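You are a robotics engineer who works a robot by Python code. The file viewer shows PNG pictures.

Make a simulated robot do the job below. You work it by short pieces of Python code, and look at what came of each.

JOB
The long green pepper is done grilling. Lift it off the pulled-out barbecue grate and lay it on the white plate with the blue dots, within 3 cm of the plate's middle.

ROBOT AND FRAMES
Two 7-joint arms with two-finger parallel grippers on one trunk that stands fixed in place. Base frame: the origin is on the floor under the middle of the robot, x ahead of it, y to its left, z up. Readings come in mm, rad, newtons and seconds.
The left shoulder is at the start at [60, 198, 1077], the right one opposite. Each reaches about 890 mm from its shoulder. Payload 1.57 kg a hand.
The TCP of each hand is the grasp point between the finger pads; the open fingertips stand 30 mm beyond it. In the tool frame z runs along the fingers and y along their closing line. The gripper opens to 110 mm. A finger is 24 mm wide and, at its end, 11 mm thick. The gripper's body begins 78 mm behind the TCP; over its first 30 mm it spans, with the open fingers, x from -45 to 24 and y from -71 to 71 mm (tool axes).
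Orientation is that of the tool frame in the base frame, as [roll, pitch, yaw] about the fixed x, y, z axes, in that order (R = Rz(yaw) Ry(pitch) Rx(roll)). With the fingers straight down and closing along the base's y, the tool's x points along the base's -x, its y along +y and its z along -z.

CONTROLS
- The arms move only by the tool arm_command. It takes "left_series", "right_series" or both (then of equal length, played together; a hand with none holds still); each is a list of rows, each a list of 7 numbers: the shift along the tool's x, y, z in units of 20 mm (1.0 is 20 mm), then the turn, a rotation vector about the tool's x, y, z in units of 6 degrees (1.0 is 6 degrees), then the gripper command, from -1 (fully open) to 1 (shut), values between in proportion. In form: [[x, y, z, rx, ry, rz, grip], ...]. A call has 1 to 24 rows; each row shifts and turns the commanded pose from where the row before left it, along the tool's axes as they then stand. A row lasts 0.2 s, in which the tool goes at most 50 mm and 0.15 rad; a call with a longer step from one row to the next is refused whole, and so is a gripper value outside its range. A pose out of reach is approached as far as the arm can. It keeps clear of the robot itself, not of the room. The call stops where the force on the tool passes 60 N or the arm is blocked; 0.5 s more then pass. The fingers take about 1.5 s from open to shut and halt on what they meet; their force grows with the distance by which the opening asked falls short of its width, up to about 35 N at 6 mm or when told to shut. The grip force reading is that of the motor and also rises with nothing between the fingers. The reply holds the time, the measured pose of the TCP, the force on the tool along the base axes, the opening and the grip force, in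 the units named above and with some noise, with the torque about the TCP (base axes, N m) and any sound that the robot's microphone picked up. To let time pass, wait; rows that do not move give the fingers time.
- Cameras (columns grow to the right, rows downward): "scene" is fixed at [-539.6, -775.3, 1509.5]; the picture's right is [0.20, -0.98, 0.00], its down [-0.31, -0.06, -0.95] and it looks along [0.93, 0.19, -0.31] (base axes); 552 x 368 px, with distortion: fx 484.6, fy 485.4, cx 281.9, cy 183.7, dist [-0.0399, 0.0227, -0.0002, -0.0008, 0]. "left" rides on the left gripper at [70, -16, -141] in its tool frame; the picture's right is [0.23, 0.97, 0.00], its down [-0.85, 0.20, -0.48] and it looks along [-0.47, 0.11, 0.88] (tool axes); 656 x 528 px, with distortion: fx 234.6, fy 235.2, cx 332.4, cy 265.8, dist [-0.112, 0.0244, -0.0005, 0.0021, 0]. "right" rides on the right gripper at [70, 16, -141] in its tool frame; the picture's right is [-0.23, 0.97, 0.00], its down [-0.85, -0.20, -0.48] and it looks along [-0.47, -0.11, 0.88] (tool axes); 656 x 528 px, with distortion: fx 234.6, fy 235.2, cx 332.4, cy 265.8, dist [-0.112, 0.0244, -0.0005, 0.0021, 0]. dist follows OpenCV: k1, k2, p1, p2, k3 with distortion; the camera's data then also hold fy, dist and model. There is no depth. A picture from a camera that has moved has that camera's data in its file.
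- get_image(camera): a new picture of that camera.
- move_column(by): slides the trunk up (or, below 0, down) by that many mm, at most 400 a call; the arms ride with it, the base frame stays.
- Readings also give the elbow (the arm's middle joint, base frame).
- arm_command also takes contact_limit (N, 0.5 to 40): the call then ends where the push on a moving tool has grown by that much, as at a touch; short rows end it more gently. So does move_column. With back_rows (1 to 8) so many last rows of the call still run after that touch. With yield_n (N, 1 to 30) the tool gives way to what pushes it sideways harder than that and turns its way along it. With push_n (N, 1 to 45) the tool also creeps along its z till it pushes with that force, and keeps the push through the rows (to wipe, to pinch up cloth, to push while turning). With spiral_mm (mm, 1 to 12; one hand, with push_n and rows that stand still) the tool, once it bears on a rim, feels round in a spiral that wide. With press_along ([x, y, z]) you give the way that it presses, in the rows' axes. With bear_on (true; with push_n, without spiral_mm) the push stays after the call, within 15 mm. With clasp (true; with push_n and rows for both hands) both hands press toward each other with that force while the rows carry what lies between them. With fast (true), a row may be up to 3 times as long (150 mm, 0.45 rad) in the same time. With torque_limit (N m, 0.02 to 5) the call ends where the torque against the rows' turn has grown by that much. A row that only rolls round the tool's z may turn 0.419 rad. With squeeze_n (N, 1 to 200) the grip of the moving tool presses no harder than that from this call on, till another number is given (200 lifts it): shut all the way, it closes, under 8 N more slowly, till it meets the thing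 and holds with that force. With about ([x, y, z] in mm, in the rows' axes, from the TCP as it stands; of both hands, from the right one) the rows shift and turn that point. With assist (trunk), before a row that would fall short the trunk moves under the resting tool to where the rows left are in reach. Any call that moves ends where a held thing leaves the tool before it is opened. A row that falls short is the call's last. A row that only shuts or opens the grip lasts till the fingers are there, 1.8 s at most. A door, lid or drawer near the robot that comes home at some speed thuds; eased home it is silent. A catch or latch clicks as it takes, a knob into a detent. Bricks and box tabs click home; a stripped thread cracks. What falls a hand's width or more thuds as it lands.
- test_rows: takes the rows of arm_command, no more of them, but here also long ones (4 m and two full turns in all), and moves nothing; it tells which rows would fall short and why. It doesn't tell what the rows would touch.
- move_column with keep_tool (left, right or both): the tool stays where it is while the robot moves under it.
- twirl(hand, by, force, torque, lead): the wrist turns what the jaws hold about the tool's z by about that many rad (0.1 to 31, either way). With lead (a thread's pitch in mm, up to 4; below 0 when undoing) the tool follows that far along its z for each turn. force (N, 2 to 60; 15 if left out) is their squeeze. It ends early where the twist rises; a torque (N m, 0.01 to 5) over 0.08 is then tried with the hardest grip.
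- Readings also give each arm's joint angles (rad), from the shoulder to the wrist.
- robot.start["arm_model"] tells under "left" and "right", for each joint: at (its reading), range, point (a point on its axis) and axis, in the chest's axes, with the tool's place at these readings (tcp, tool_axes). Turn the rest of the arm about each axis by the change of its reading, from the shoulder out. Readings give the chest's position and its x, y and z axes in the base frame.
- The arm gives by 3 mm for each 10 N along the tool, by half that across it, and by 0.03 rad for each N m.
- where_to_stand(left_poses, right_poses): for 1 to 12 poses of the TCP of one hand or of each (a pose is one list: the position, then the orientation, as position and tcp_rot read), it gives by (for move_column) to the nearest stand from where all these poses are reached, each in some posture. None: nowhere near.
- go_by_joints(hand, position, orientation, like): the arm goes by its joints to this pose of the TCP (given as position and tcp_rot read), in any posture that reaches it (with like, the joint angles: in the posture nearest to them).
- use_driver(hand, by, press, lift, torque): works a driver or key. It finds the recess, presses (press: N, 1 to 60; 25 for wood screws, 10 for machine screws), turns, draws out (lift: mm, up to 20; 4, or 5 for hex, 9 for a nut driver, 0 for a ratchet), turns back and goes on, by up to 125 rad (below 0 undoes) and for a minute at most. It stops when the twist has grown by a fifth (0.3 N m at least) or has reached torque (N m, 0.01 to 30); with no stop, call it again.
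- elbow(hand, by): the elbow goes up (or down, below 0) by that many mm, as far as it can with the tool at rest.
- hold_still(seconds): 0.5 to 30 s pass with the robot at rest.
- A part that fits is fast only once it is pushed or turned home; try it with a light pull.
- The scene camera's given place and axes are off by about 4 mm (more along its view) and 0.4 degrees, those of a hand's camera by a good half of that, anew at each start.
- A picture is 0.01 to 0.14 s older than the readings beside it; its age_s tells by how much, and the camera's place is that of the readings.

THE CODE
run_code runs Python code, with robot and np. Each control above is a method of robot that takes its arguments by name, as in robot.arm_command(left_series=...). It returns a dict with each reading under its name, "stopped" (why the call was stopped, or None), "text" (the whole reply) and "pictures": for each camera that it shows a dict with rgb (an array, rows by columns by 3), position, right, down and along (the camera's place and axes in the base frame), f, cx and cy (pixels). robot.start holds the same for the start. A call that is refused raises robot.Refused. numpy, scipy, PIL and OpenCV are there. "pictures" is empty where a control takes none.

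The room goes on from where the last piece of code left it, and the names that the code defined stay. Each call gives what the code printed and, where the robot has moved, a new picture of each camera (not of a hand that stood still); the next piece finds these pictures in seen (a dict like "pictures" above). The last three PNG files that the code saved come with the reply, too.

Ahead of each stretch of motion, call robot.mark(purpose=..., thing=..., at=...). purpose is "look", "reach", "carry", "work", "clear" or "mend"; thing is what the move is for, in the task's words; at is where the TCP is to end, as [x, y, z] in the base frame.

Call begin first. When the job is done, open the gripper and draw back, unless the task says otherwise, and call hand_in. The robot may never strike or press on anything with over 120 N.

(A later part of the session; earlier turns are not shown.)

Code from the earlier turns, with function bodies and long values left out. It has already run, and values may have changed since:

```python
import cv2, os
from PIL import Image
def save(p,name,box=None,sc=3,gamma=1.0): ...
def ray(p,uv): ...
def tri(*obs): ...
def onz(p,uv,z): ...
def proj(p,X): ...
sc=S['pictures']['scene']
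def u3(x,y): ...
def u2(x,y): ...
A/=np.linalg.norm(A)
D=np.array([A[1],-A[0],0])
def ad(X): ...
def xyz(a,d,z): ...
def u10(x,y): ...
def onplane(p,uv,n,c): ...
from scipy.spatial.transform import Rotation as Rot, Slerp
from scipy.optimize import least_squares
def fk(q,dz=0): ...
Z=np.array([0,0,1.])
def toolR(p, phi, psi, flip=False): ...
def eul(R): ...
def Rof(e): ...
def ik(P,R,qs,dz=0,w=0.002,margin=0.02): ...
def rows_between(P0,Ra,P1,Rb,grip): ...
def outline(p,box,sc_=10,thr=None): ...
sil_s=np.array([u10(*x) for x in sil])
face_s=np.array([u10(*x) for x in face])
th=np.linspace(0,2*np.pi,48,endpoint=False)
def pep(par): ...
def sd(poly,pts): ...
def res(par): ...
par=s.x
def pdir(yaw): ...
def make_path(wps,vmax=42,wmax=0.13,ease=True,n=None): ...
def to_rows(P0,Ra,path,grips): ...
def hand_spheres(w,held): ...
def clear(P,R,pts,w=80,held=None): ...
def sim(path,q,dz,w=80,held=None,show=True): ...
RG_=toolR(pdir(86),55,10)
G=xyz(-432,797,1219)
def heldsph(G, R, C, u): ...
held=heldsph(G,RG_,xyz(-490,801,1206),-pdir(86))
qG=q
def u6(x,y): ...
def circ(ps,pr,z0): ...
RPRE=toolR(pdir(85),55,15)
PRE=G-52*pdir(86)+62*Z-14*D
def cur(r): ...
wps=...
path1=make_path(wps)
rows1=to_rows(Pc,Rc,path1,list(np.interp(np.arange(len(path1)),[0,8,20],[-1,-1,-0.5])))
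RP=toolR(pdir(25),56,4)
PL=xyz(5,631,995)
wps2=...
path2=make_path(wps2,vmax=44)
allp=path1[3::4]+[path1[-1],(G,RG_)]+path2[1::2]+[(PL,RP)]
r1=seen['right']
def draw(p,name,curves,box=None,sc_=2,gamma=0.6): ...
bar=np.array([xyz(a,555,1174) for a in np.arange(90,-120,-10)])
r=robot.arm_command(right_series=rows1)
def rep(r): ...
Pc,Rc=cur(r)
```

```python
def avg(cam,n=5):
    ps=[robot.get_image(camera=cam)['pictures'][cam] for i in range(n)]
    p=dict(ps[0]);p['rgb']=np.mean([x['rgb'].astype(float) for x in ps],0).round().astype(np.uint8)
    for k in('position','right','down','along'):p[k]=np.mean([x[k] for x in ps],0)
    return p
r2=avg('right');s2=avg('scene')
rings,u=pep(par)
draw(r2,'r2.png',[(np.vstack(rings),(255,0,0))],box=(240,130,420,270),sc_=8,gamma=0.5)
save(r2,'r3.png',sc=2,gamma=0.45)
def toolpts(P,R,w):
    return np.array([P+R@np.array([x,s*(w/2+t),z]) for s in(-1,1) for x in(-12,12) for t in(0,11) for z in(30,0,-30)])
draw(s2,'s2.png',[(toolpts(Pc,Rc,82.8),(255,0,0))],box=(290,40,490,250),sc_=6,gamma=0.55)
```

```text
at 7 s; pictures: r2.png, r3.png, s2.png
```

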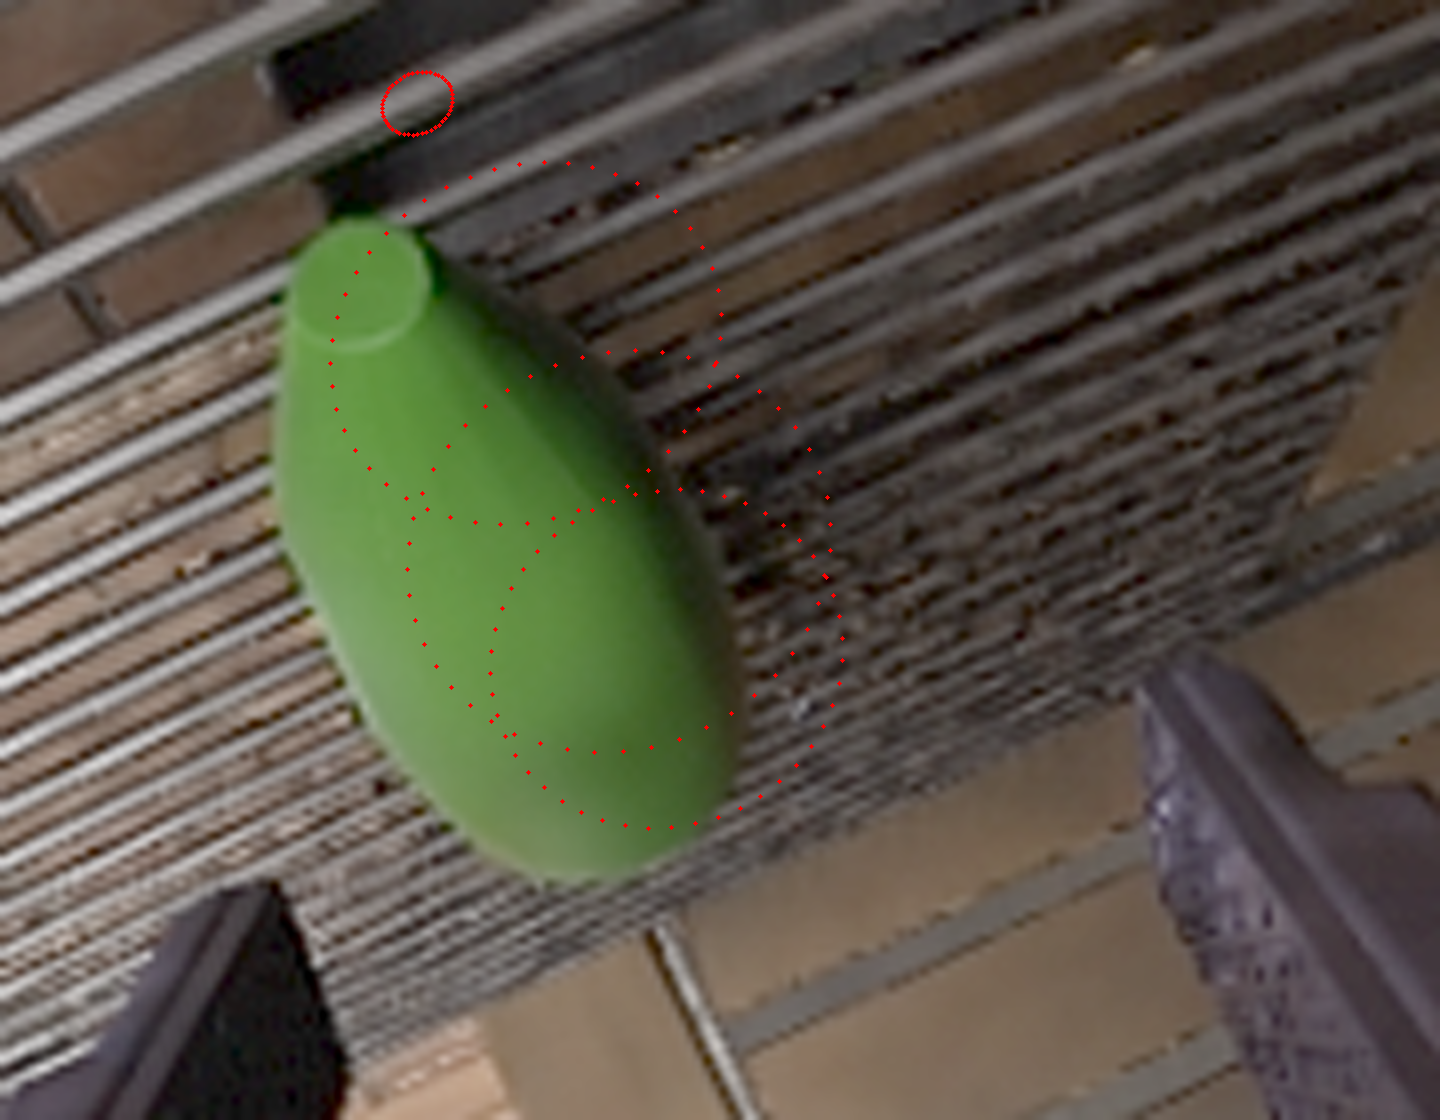

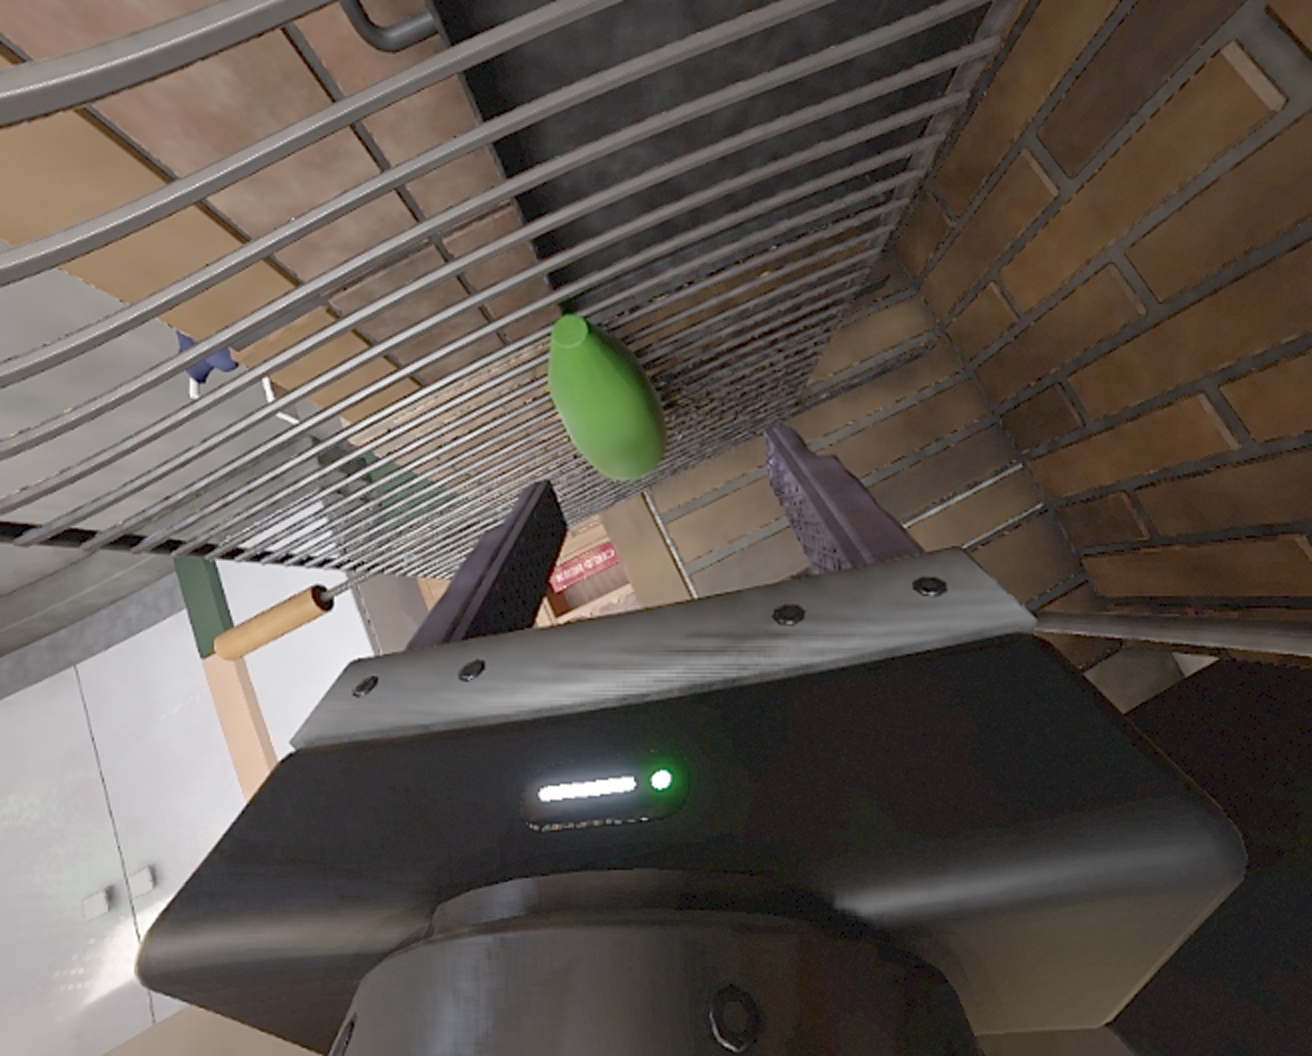

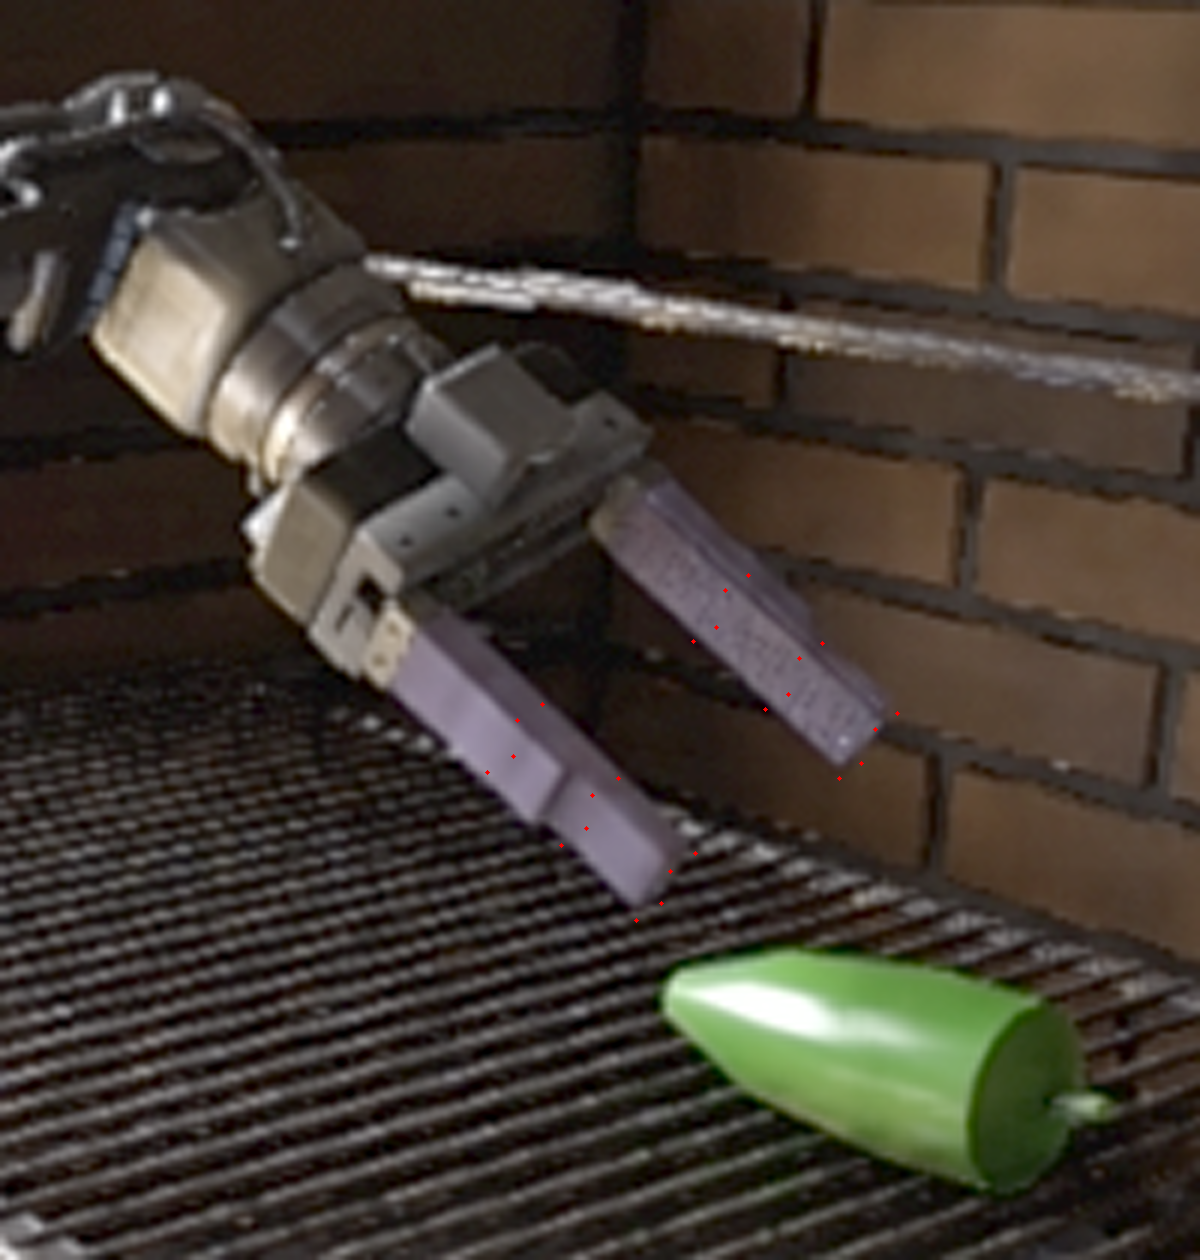

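```python
def u8(x,y): return (240+(x+.5)/8-.5,130+(y+.5)/8-.5)
sil_r=np.array([u8(*x) for x in [(360,218),(310,240),(289,290),(278,380),(274,460),(290,550),(325,640),(370,725),(440,810),(510,868),(580,883),(660,858),(720,805),(745,720),(735,610),(700,510),(650,425),(580,340),(500,280),(430,240)]])
tip_r=np.array([u8(*x) for x in [(360,220),(310,240),(290,290),(305,335),(350,350),(405,330),(430,280),(410,232)]])
bias=np.array([-0.8,-2.0])
def res2(par):
    rings,u=pep(par);allp=np.vstack(rings)
    return np.r_[sd(proj(sc,allp)+bias,sil_s),sd(proj(sc,rings[0])+bias,face_s),sd(proj(r2,allp),sil_r),sd(proj(r2,rings[3]),tip_r),(par[10]-.3)*2,(par[11]-.7)*2]
H=[.2,.2,.2,.003,.003,.2,.1,.1,.1,.1,.003,.003]
def fit(f,p0):
    return least_squares(f,p0,x_scale=H,jac=lambda p:np.array([(f(p+np.eye(12)[i]*h)-f(p-np.eye(12)[i]*h))/(2*h) for i,h in enumerate(H)]).T)
s=fit(res2,par+np.r_[xyz(0,-12,0),np.zeros(6),3,0,0]);par2=s.x
print(par2,np.degrees(par2[3:5]),ad(par2[:3]),s.fun)
rings,u=pep(par2)
for g_ in rings: print(ad(g_.mean(0)),g_[:,2].min())
# grate bars
s2c=dict(s2);s2c['cx']=s2['cx']+bias[0];s2c['cy']=s2['cy']+bias[1]
for uv in [(20,533),(100,540),(200,549),(280,560)]:
    print('front bar on d=554',ad(onplane(r2,u2(*uv),D,554)))
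X,e=tri((s2c,u3(1100,1008)),(r2,u2(322,598)));print('handle',ad(X),e)
for zz in (1170,1173,1176):
    print(zz,[ad(onz(r2,u8(*x),zz))[:2].round(1) for x in [(10,135),(10,285),(10,410),(10,515),(10,600),(10,677),(10,742)]])
for zz in (1170,1173,1176):
    print(zz,[ad(onz(r1,(0+(x+.5)/4-.5,160+(y+.5)/4-.5),zz))[:2].round(1) for x,y in [(48,640),(170,650),(277,700),(378,720),(478,740),(572,770)]])
draw(r2,'r2.png',[(np.vstack(rings),(255,0,0)),(toolpts(Pc,Rc,82.8),(0,255,255))],box=(220,130,440,300),sc_=6,gamma=0.5)
```

```text
[ 206.27 -909.89 1208.5     0.04   -0.06  120.29   24.48   26.93   20.53
    6.97    0.31    0.72] [ 2.31 -3.27] [-501.46  786.76 1208.5 ] [-1.41 -1.54 -1.03 -0.62 -0.67  0.01  0.33  1.22  0.18  0.35  0.52  0.3
  0.39  0.16 -0.49 -1.31 -0.25  0.    0.07 -0.31 -0.44 -0.31 -0.43 -0.8
 -0.79 -0.11 -0.37  0.11 -0.46 -0.25  0.13 -0.39  0.49  0.1   0.02  0.78
  1.62  1.38  1.02  0.8  -0.   -0.21  0.81 -0.3  -0.18  0.13 -0.37  0.24
 -0.11  0.03 -0.1   0.22  0.17  0.03  0.03]
[-501.46  786.76 1208.5 ] 1184.0572594013197
[-463.78  785.23 1206.34] 1179.459426332993
[-415.58  783.29 1203.59] 1183.0880579286577
[-381.46  781.91 1201.64] 1194.6790417893412
front bar on d=554 [-369.57  554.   1177.54]
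front bar on d=554 [-392.02  554.   1177.59]
front bar on d=554 [-436.06  554.   1176.98]
front bar on d=554 [-488.44  554.   1178.7 ]
handle [-598.98  492.58 1175.91] [3.2, 3.2]
1170 [array([-381. ,  757.5]), array([-400.7,  748.4]), array([-420.2,  739.3]), array([-439.6,  730.2]), array([-457.7,  721.7]), array([-476.5,  712.7]), array([-494.6,  704.1])]
1173 [array([-377.6,  757.9]), array([-396.9,  749.1]), array([-416. ,  740.2]), array([-434.9,  731.3]), array([-452.7,  722.9]), array([-471.1,  714.2]), array([-488.7,  705.7])]
1176 [array([-374.3,  758.4]), array([-393.1,  749.7]), array([-411.8,  741. ]), array([-430.3,  732.4]), array([-447.6,  724.2]), array([-465.6,  715.6]), array([-482.9,  707.3])]
1170 [array([-27.5, 610.3]), array([ -7.4, 601. ]), array([ 11.8, 604.4]), array([ 31.6, 597.6]), array([ 51.8, 590.2]), array([ 71.1, 586.8])]
1173 [array([-23.6, 604.5]), array([ -4. , 595.5]), array([ 14.7, 598.8]), array([ 34.1, 592.1]), array([ 53.7, 584.9]), array([ 72.5, 581.6])]
1176 [array([-19.6, 598.8]), array([ -0.6, 589.9]), array([ 17.6, 593.2]), array([ 36.5, 586.7]), array([ 55.6, 579.7]), array([ 73.9, 576.4])]
at 7 s; pictures: r2.png
```

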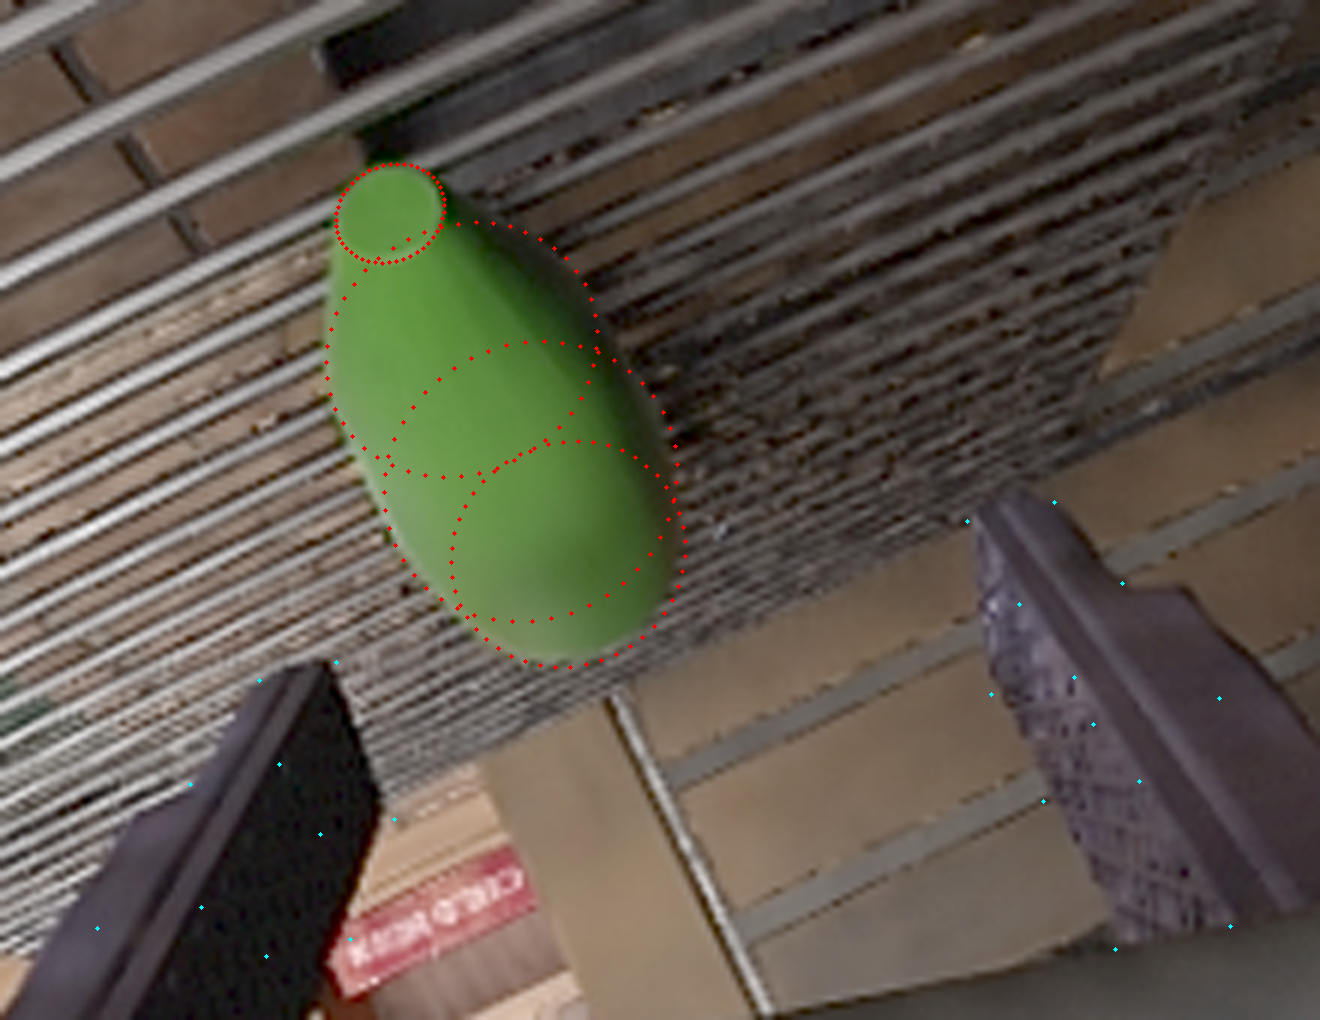

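```python
def pep3(par):
    C=par[:3];yaw,pit,L=par[3:6];rs=par[6:10];ss=np.array([0,par[10],par[11],1])*L
    u=-(np.cos(pit)*(np.cos(yaw)*(-A)+np.sin(yaw)*D))+np.sin(pit)*Z
    e1=np.cross(Z,u);e1/=np.linalg.norm(e1);e2=np.cross(u,e1)
    E=np.array([[1+par[12],par[13]],[par[13],1-par[12]]]);c=np.stack([np.cos(th),np.sin(th)],1)@E
    return [C+u*s+r*(np.outer(c[:,0],e1)+np.outer(c[:,1],e2)) for s,r in zip(ss,rs)],u,e1
def res3(par):
    rings,u,_=pep3(par);allp=np.vstack(rings)
    return np.r_[sd(proj(sc,allp)+bias,sil_s),sd(proj(sc,rings[0])+bias,face_s),sd(proj(r2,allp),sil_r),sd(proj(r2,rings[3]),tip_r),(par[10]-.3)*2,(par[11]-.7)*2]
H3=H+[.003,.003]
s=least_squares(res3,np.r_[par2,0,0],x_scale=H3,jac=lambda p:np.array([(res3(p+np.eye(14)[i]*h)-res3(p-np.eye(14)[i]*h))/(2*h) for i,h in enumerate(H3)]).T)
par3=s.x;print(par3,np.degrees(par3[3:5]),s.fun)
rings,u,e1=pep3(par3);print(ad(e1))
for g_ in rings: print(ad(g_.mean(0)),g_[:,2].min(),g_[:,2].max(),np.ptp(g_@D))
for psi in (6,8,10,12):
    RG_=toolR(pdir(87.5),55,psi);G=xyz(-444.5,782.3,1218)
    pth=make_path([(Pc,Rc),(G+xyz(24,-4,27),toolR(pdir(87.5),55,psi+1)),(G,RG_)],vmax=22)
    print(psi,len(pth),robot.test_rows(right_series=to_rows(Pc,Rc,pth,-0.35))['text'])
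```

```text
[ 206.22 -909.86 1208.54    0.04   -0.06  120.14   24.37   27.04   20.63
    6.98    0.33    0.72   -0.01   -0.  ] [ 2.27 -3.35] [-1.27 -1.37 -0.84 -0.29 -0.44  0.14  0.31  1.11  0.23  0.47  0.76  0.61
  0.61  0.33 -0.36 -1.14 -0.2  -0.09 -0.07 -0.33 -0.31 -0.28 -0.54 -0.96
 -0.83 -0.07 -0.29  0.03 -0.45 -0.16 -0.04 -0.48  0.41 -0.19 -0.2   0.77
  1.83  1.47  0.75  0.6  -0.11 -0.37  0.69 -0.34 -0.24  0.18 -0.29  0.16
 -0.26  0.04  0.04  0.23  0.09  0.05  0.04]
[-0.04 -1.    0.  ]
[-501.47  786.7  1208.54] 1183.8850991628096 1233.2001518564325 48.023244885252325
[-462.27  785.14 1206.25] 1178.8861763619336 1233.6118339347993 53.29211896934771
[-415.39  783.28 1203.51] 1182.6247899540026 1224.387201547188 40.66844521890948
[-381.64  781.94 1201.53] 1194.4641504322726 1208.597472149097 13.763099353575171
6 7 every row is in reach
8 7 every row is in reach
10 7 every row is in reach
12 7 every row is in reach
at 7 s; pictures: scene
```

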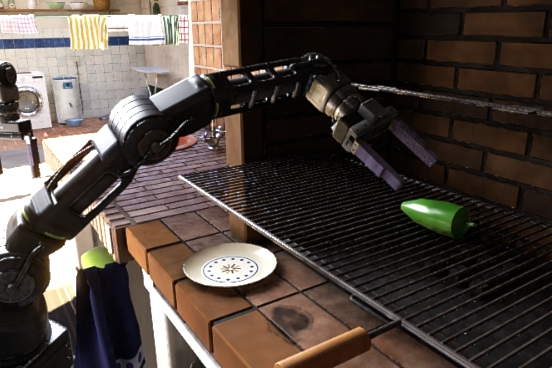

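```python
RG_=toolR(pdir(87.5),55,7);G=xyz(-445,783.2,1216.5)
pth=make_path([(Pc,Rc),(G+xyz(24,-3,27),toolR(pdir(87.5),55,9)),(G,RG_)],vmax=22)
robot.mark(purpose='reach',thing='long green pepper',at=[float(x) for x in G])
r=robot.arm_command(right_series=to_rows(Pc,Rc,pth,list(np.linspace(-0.5,-0.35,len(pth)))))
rep(r);Pc,Rc=cur(r);print(Pc-G,np.degrees(Rot.from_matrix(Rc@RG_.T).as_rotvec()))
r3=avg('right',3);s3=avg('scene',3)
draw(r3,'r2.png',[(np.vstack(rings),(255,0,0)),(toolpts(Pc,Rc,r['right_grip_width']),(0,255,255))],box=(200,130,460,350),sc_=5,gamma=0.5)
save(s3,'s2.png',box=(330,110,510,270),sc=7,gamma=0.55)
```

```text
None
time_s: 9.4
right_position: [244.5, -868.5, 1217.2]
right_tcp_rot: [2.928, 0.945, 0.659]
right_ft_force: [-0.1, -0.1, 0.2]
right_wrist_torque: [0.04, -0.01, -0.01]
right_grip_width: 74.7
right_grasp_force: 0.1
right_joint angles: [0.927, 0.614, 0.002, 0.602, -1.131, 1.354, 1.478]
right_elbow: [183.3, -434.4, 1296.5]
right joints allow a turn about the tool's z of: [1.571, -4.538]
trunk travel left (down, up): [-585.0, 5.0]
chest position: [-0.9, 0.3, 1137.0]
ad [-445.15  784.8  1217.2 ] elbow [-179.73  435.89 1296.5 ]
[ 1.04 -1.23  0.7 ] [ 0.08 -0.25 -0.03]
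at 9 s; pictures: scene, right, r2.png, s2.png
```

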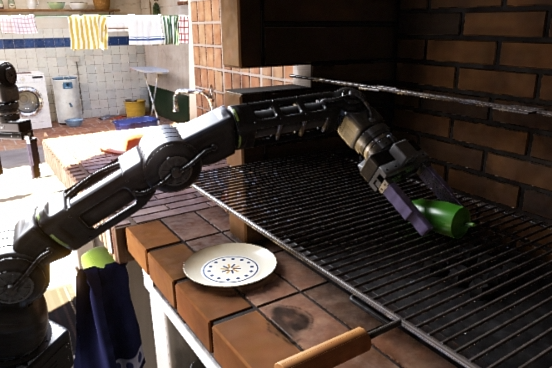

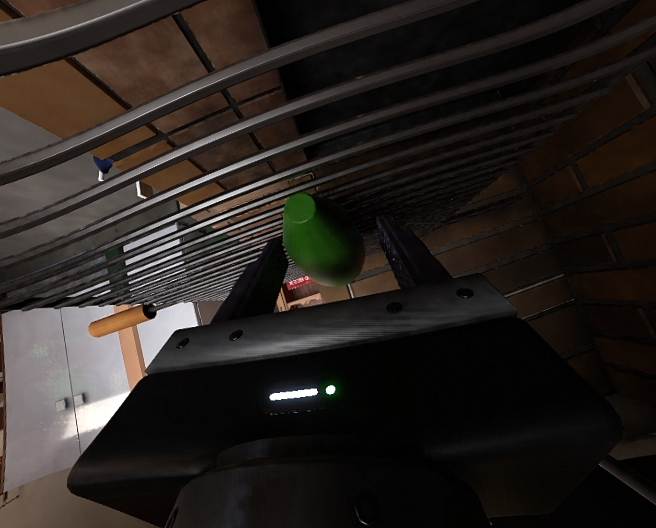

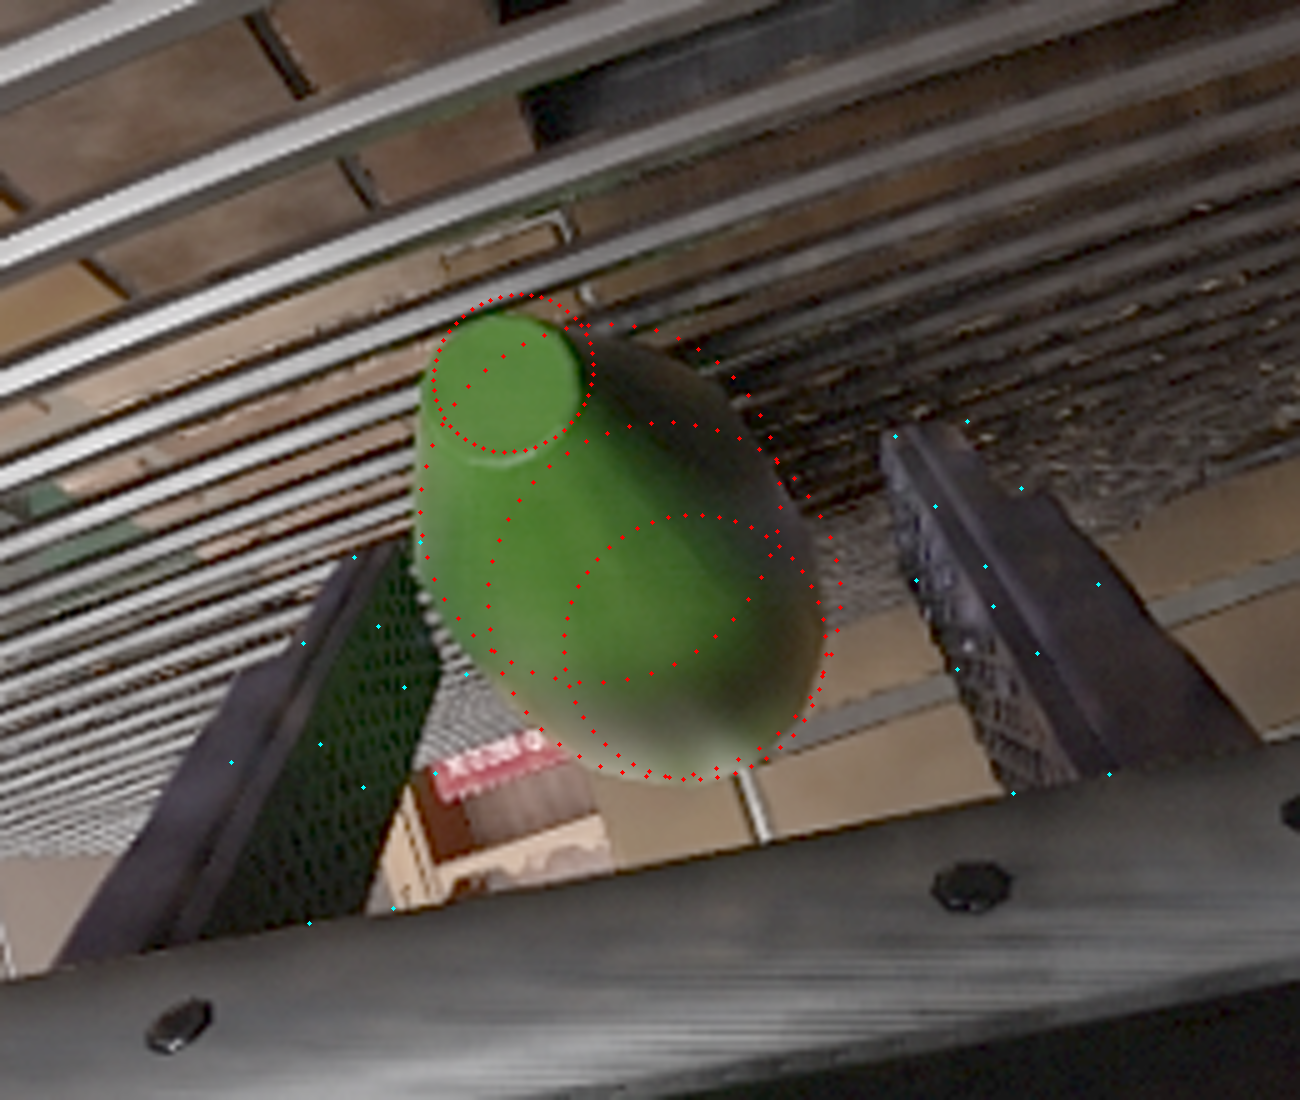

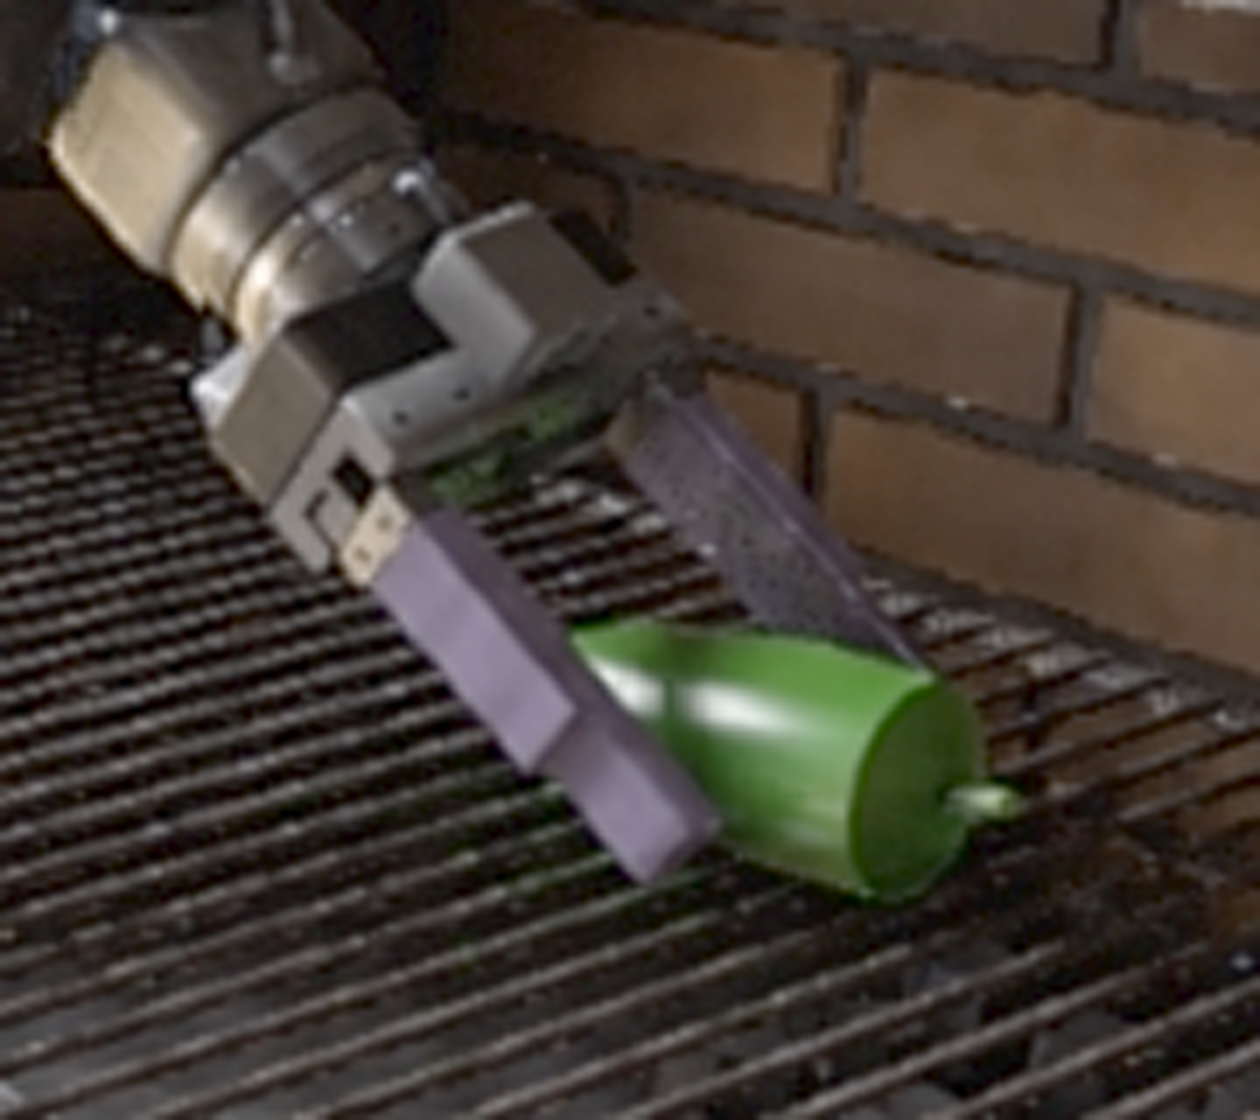

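```python
robot.mark(purpose='reach',thing='long green pepper',at=[float(x) for x in G])
r=robot.arm_command(right_series=[[0,0,0,0,0,0,1]],squeeze_n=12)
rep(r);Pc,Rc=cur(r)
r4=avg('right',3);s4=avg('scene',3)
draw(r4,'r2.png',[(np.vstack(rings),(255,0,0))],box=(200,130,460,350),sc_=5,gamma=0.5)
save(s4,'s2.png',box=(330,110,510,270),sc=7,gamma=0.55)
held=heldsph(Pc,Rc,par3[:3],u)
wps2=[(Pc,Rc),(Pc+xyz(20,-12,42),toolR(pdir(86),55,11)),(xyz(-255,672,1283),toolR(pdir(55),54,12)),(xyz(-55,503,1270),toolR(pdir(25),47,5)),(xyz(55,443,1175),toolR(pdir(18),42,3)),(xyz(63,482,1075),toolR(pdir(20),46,3)),(xyz(35,563,1028),toolR(pdir(24),55,3)),(xyz(6,628,1010),toolR(pdir(25),55,3))]
path2=make_path(wps2,vmax=45);print(len(path2))
rows2=to_rows(Pc,Rc,path2,1);print(np.linalg.norm(np.array(rows2)[:,:3],axis=1)*20,np.radians(np.linalg.norm(np.array(rows2)[:,3:6],axis=1)*6))
print(robot.test_rows(right_series=rows2[:24])['text'])
q=sim(path2,np.array(r['right_joint angles']),60,w=55,held=held)
```

```text
None
time_s: 12.1
right_position: [243.0, -867.2, 1216.1]
right_tcp_rot: [2.924, 0.948, 0.654]
right_ft_force: [-0.2, -0.5, 0.7]
right_mean force: [0.03, -0.1, 0.25]
right_wrist_torque: [0.02, 0.0, -0.01]
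right_grip_width: 49.2
right_grasp_force: 9.9
right_joint angles: [0.925, 0.6, -0.003, 0.63, -1.134, 1.342, 1.494]
right_elbow: [182.2, -432.2, 1297.4]
right joints allow a turn about the tool's z of: [1.571, -4.538]
trunk travel left (down, up): [-585.0, 5.0]
chest position: [-0.9, 0.3, 1137.0]
ad [-445.28  782.82 1216.1 ] elbow [-178.94  433.56 1297.4 ]
24
[15.31 30.56 43.18 43.59 43.02 42.51 43.35 43.73 43.74 43.74 43.73 43.72
 43.7  43.7  43.66 43.54 43.37 43.53 43.55 43.53 43.67 43.73 30.62 15.31] [0.02 0.05 0.09 0.12 0.13 0.13 0.13 0.12 0.11 0.1  0.09 0.08 0.07 0.06
 0.05 0.03 0.01 0.02 0.05 0.09 0.08 0.03 0.01 0.  ]
every row is in reach
[-440  779 1230] [ 0.91  0.53 -0.    0.71 -1.14  1.33  1.52] 0.0 [(12, 'pep', 'grate'), (22, 'finger', 'grate'), (47, 'cam', 'grate')]
[-427  772 1256] [ 0.88  0.44  0.    0.8  -1.16  1.32  1.56] 0.0 [(38, 'pep', 'grate'), (47, 'finger', 'grate'), (74, 'cam', 'grate')]
[-396  755 1281] [ 0.84  0.25  0.03  1.05 -1.19  1.27  1.63] 0.0 [(63, 'pep', 'grate'), (71, 'finger', 'grate'), (79, 'wrist', 'roof')]
[-358  734 1289] [ 0.81  0.08  0.06  1.31 -1.21  1.2   1.67] 0.0 [(71, 'pep', 'grate'), (71, 'wrist', 'roof'), (72, 'fore', 'roof')]
[-321  713 1289] [ 0.77 -0.07  0.09  1.52 -1.22  1.14  1.68] 0.0 [(71, 'pep', 'grate'), (71, 'wrist', 'roof'), (71, 'fore', 'roof')]
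[-284  691 1286] [ 0.74 -0.2   0.11  1.69 -1.22  1.08  1.66] 0.0 [(67, 'pep', 'grate'), (71, 'fore', 'roof'), (73, 'wrist', 'roof')]
[-248  667 1283] [ 0.7  -0.31  0.14  1.84 -1.2   1.04  1.61] 0.0 [(64, 'pep', 'grate'), (72, 'fore', 'roof'), (72, 'finger', 'grate')]
[-213  641 1282] [ 0.64 -0.42  0.16  1.95 -1.16  1.02  1.55] 0.0 [(63, 'pep', 'grate'), (71, 'wrist', 'roof'), (72, 'fore', 'roof')]
[-180  613 1283] [ 0.58 -0.51  0.19  2.04 -1.1   1.04  1.48] 0.0 [(64, 'pep', 'grate'), (70, 'wrist', 'roof'), (70, 'fore', 'roof')]
[-148  583 1284] [ 0.51 -0.59  0.23  2.1  -1.04  1.08  1.42] 0.0 [(65, 'pep', 'grate'), (75, 'finger', 'grate'), (77, 'wrist', 'roof')]
[-115  554 1283] [ 0.45 -0.65  0.29  2.15 -0.98  1.13  1.37] 0.0 [(63, 'pep', 'grate'), (74, 'finger', 'grate'), (92, 'wrist', 'roof')]
[ -83  525 1278] [ 0.4  -0.68  0.36  2.19 -0.91  1.18  1.36] 0.0 [(56, 'pep', 'grate'), (74, 'finger', 'grate'), (112, 'wrist', 'roof')]
[ -49  499 1268] [ 0.36 -0.68  0.44  2.22 -0.85  1.23  1.39] 0.0 [(45, 'pep', 'grate'), (69, 'finger', 'grate'), (134, 'wrist', 'roof')]
[ -16  476 1251] [ 0.33 -0.66  0.53  2.25 -0.8   1.26  1.44] 0.0 [(35, 'pep', 'grate'), (66, 'finger', 'grate'), (157, 'wrist', 'roof')]
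[  16  457 1228] [ 0.33 -0.61  0.62  2.29 -0.77  1.26  1.52] 0.0 [(31, 'pep', 'grate'), (67, 'finger', 'grate'), (162, 'body', 'grate')]
[  43  445 1197] [ 0.34 -0.53  0.71  2.33 -0.77  1.23  1.64] 0.0 [(34, 'pep', 'grate'), (71, 'finger', 'grate'), (149, 'body', 'grate')]
[  61  445 1157] [ 0.39 -0.43  0.79  2.39 -0.83  1.16  1.79] 0.0 [(41, 'pep', 'grate'), (74, 'finger', 'grate'), (131, 'body', 'grate')]
[  67  456 1116] [ 0.46 -0.31  0.85  2.46 -0.98  1.11  1.98] 0.0 [(57, 'pep', 'grate'), (83, 'finger', 'grate'), (108, 'body', 'grate')]
[  64  479 1079] [ 0.52 -0.13  0.87  2.5  -1.21  1.14  2.21] 0.0 [(80, 'pep', 'grate'), (85, 'body', 'grate'), (87, 'pep', 'counter')]
[  54  511 1051] [ 0.55  0.06  0.81  2.5  -1.47  1.24  2.4 ] 0.0 [(63, 'pep', 'counter'), (63, 'body', 'grate'), (77, 'finger', 'counter')]
[  41  549 1033] [ 0.58  0.19  0.73  2.47 -1.66  1.31  2.49] 0.0 [(47, 'pep', 'counter'), (49, 'body', 'grate'), (60, 'finger', 'counter')]
[  25  587 1021] [ 0.64  0.24  0.65  2.41 -1.79  1.29  2.49] 0.0 [(35, 'pep', 'counter'), (39, 'body', 'grate'), (48, 'finger', 'counter')]
[  12  614 1013] [ 0.69  0.26  0.61  2.36 -1.85  1.23  2.46] 0.0 [(28, 'pep', 'counter'), (39, 'wrist', 'grate'), (40, 'body', 'grate')]
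[   6  628 1010] [ 0.71  0.27  0.59  2.34 -1.88  1.21  2.45] 0.0 [(25, 'pep', 'counter'), (34, 'wrist', 'grate'), (38, 'finger', 'counter')]
at 12 s; pictures: scene, right, r2.png, s2.png
```

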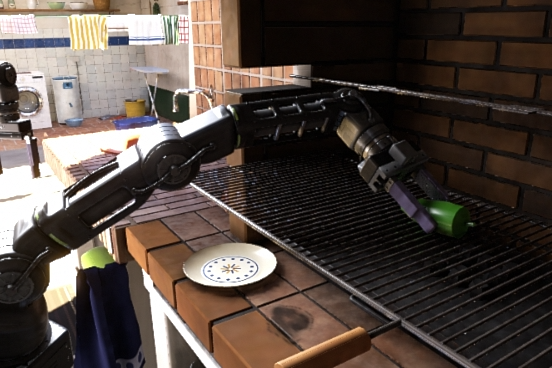

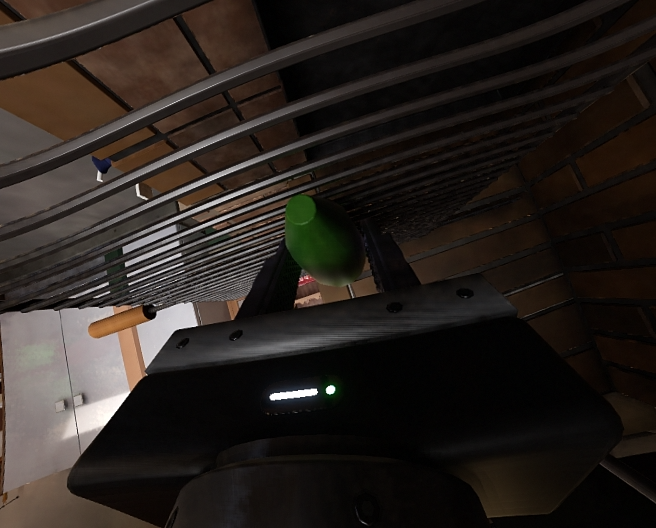

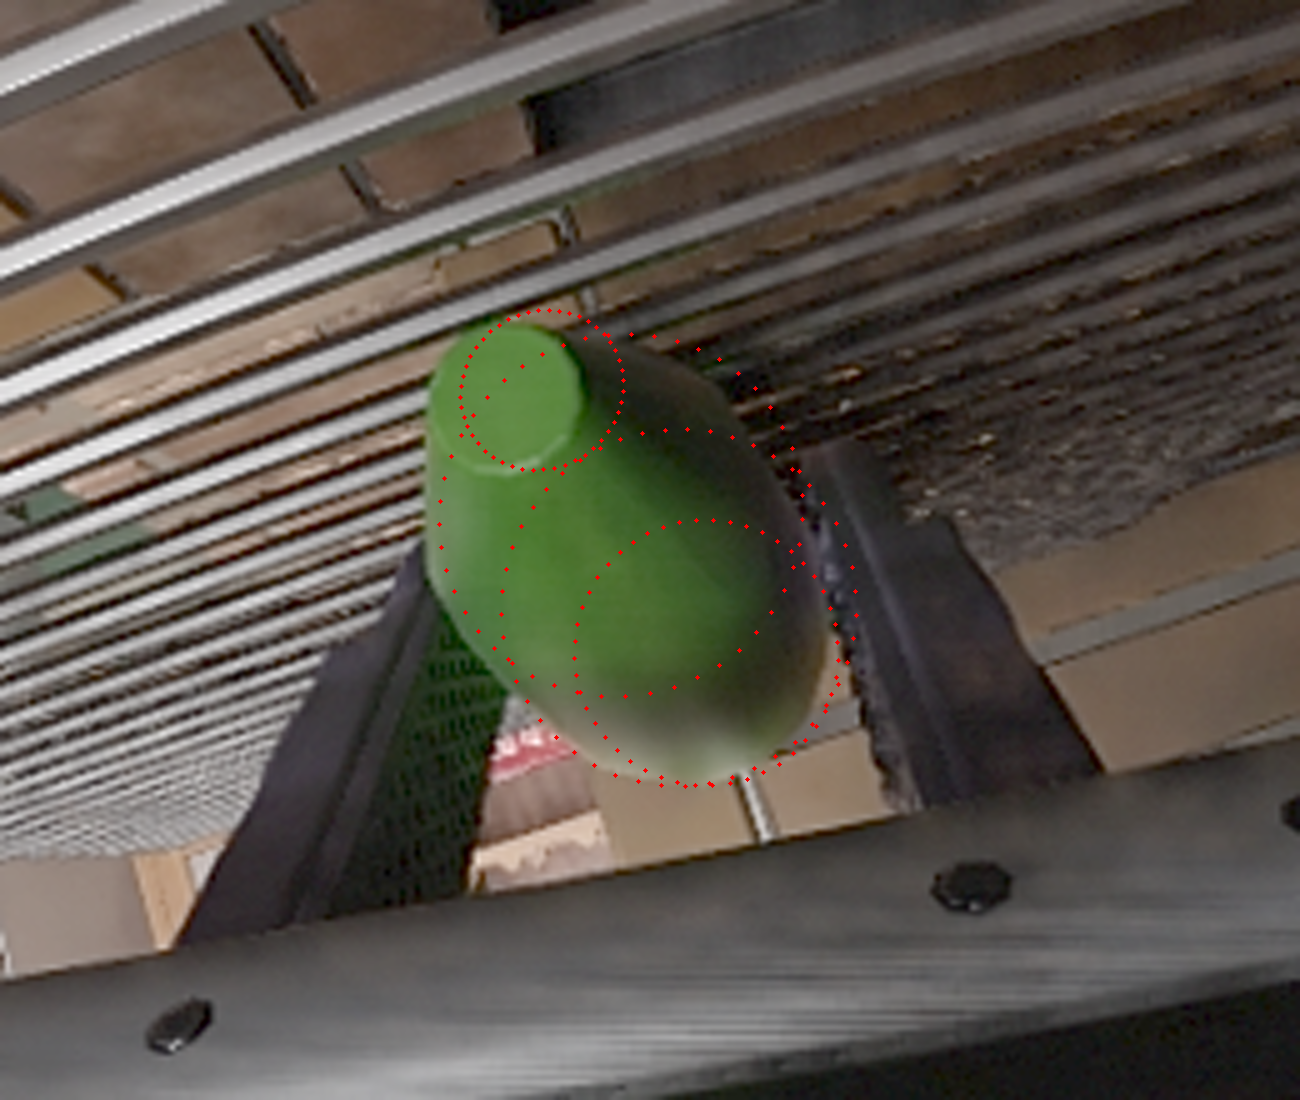

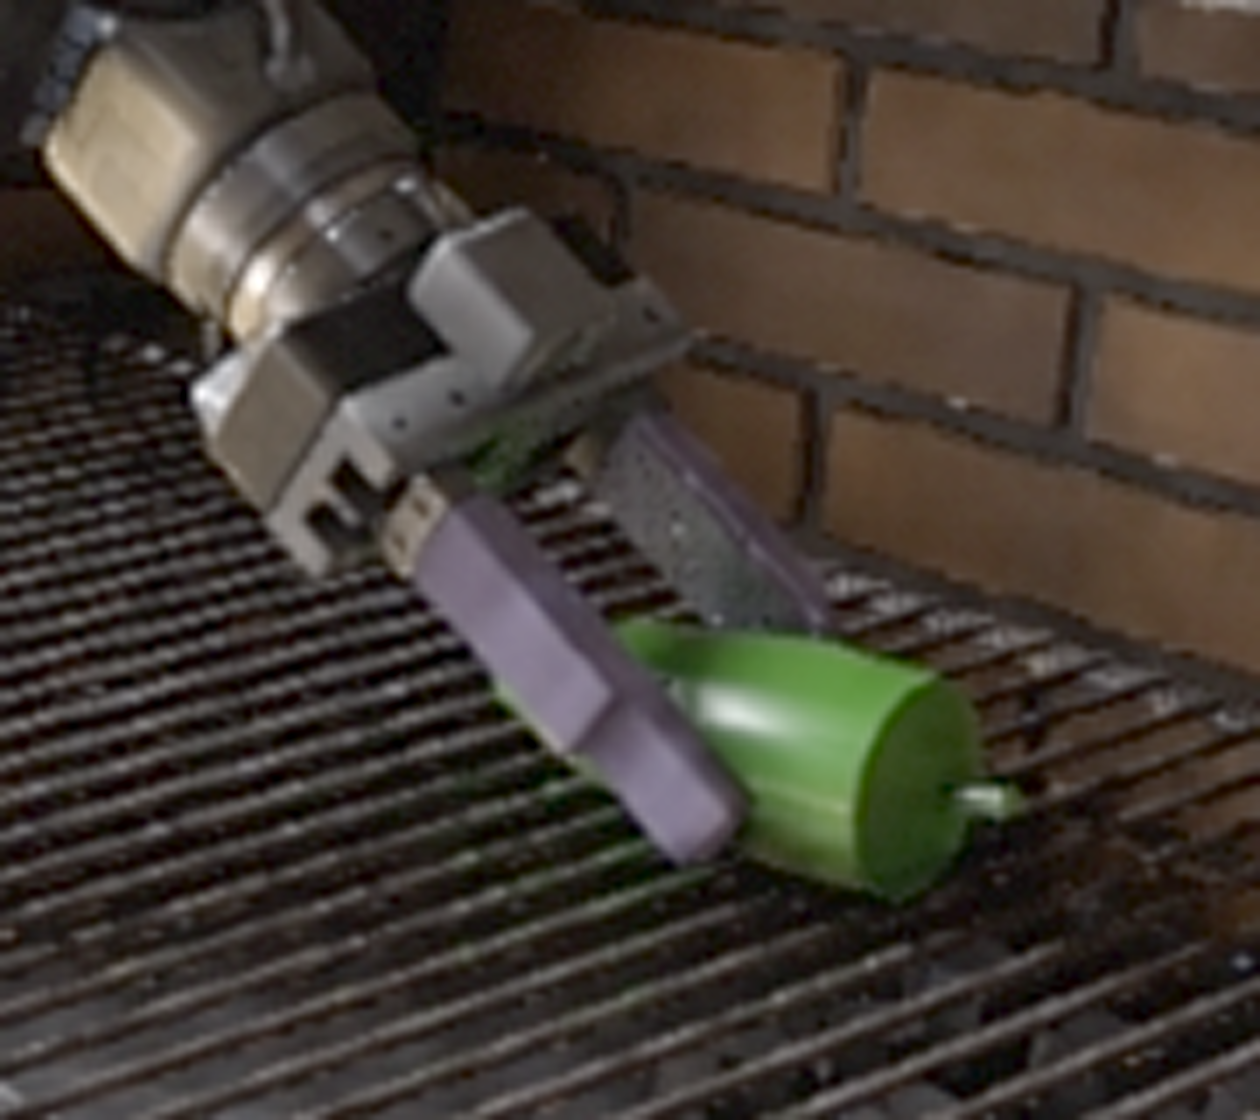

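```python
Pg,Rg=Pc.copy(),Rc.copy()
RP=Rot.from_rotvec(Z*np.radians(87.5-25)).as_matrix()@Rg
print(np.degrees(Rot.from_matrix(RP@toolR(pdir(25),55,7).T).as_rotvec()))
MID=xyz(52,512,1050)
wps2=[(Pc,Rc),(Pc+xyz(18,-11,42),toolR(pdir(86),55,11)),(xyz(-255,672,1283),toolR(pdir(55),54,12)),(xyz(-55,501,1270),toolR(pdir(25),47,6)),(xyz(55,441,1175),toolR(pdir(18),42,4)),(xyz(63,476,1082),toolR(pdir(20),46,4)),(MID,toolR(pdir(22),51,5))]
path2=make_path(wps2,vmax=42,wmax=0.125);print(len(path2))
rows2=to_rows(Pc,Rc,path2,1)
t=robot.test_rows(right_series=rows2)['text'];print(t)
if t.startswith('every'):
    robot.mark(purpose='carry',thing='long green pepper',at=[float(x) for x in MID])
    r=robot.arm_command(right_series=rows2)
    rep(r);Pc,Rc=cur(r)
    r5=avg('right',3);s5=avg('scene',3)
    loc=(np.vstack(rings)-Pg)@Rg
    draw(r5,'r2.png',[(loc@Rc.T+Pc,(255,0,0)),(np.array([xyz(5,631,951)]),(0,255,0))],box=(130,80,460,350),sc_=4,gamma=0.6)
    save(s5,'s2.png',box=(40,60,340,310),sc=5,gamma=0.6)
```

```text
[ 0.12 -0.21 -0.13]
22
every row is in reach
None
time_s: 17.0
right_position: [399.7, -324.5, 1052.2]
right_tcp_rot: [3.001, 0.883, 1.871]
right_ft_force: [-0.4, 0.5, -0.5]
right_wrist_torque: [-0.01, 0.01, 0.01]
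right_grip_width: 49.4
right_grasp_force: 9.6
right_joint angles: [0.726, 0.051, 0.97, 2.524, -1.504, 1.222, 2.452]
right_elbow: [107.3, -303.7, 1424.5]
right joints allow a turn about the tool's z of: [0.524, -5.411]
trunk travel left (down, up): [-585.0, 5.0]
chest position: [-1.7, 2.0, 1137.7]
ad [  50.62  512.35 1052.2 ] elbow [-140.32  289.93 1424.5 ]
at 17 s; pictures: scene, right, r2.png, s2.png
```

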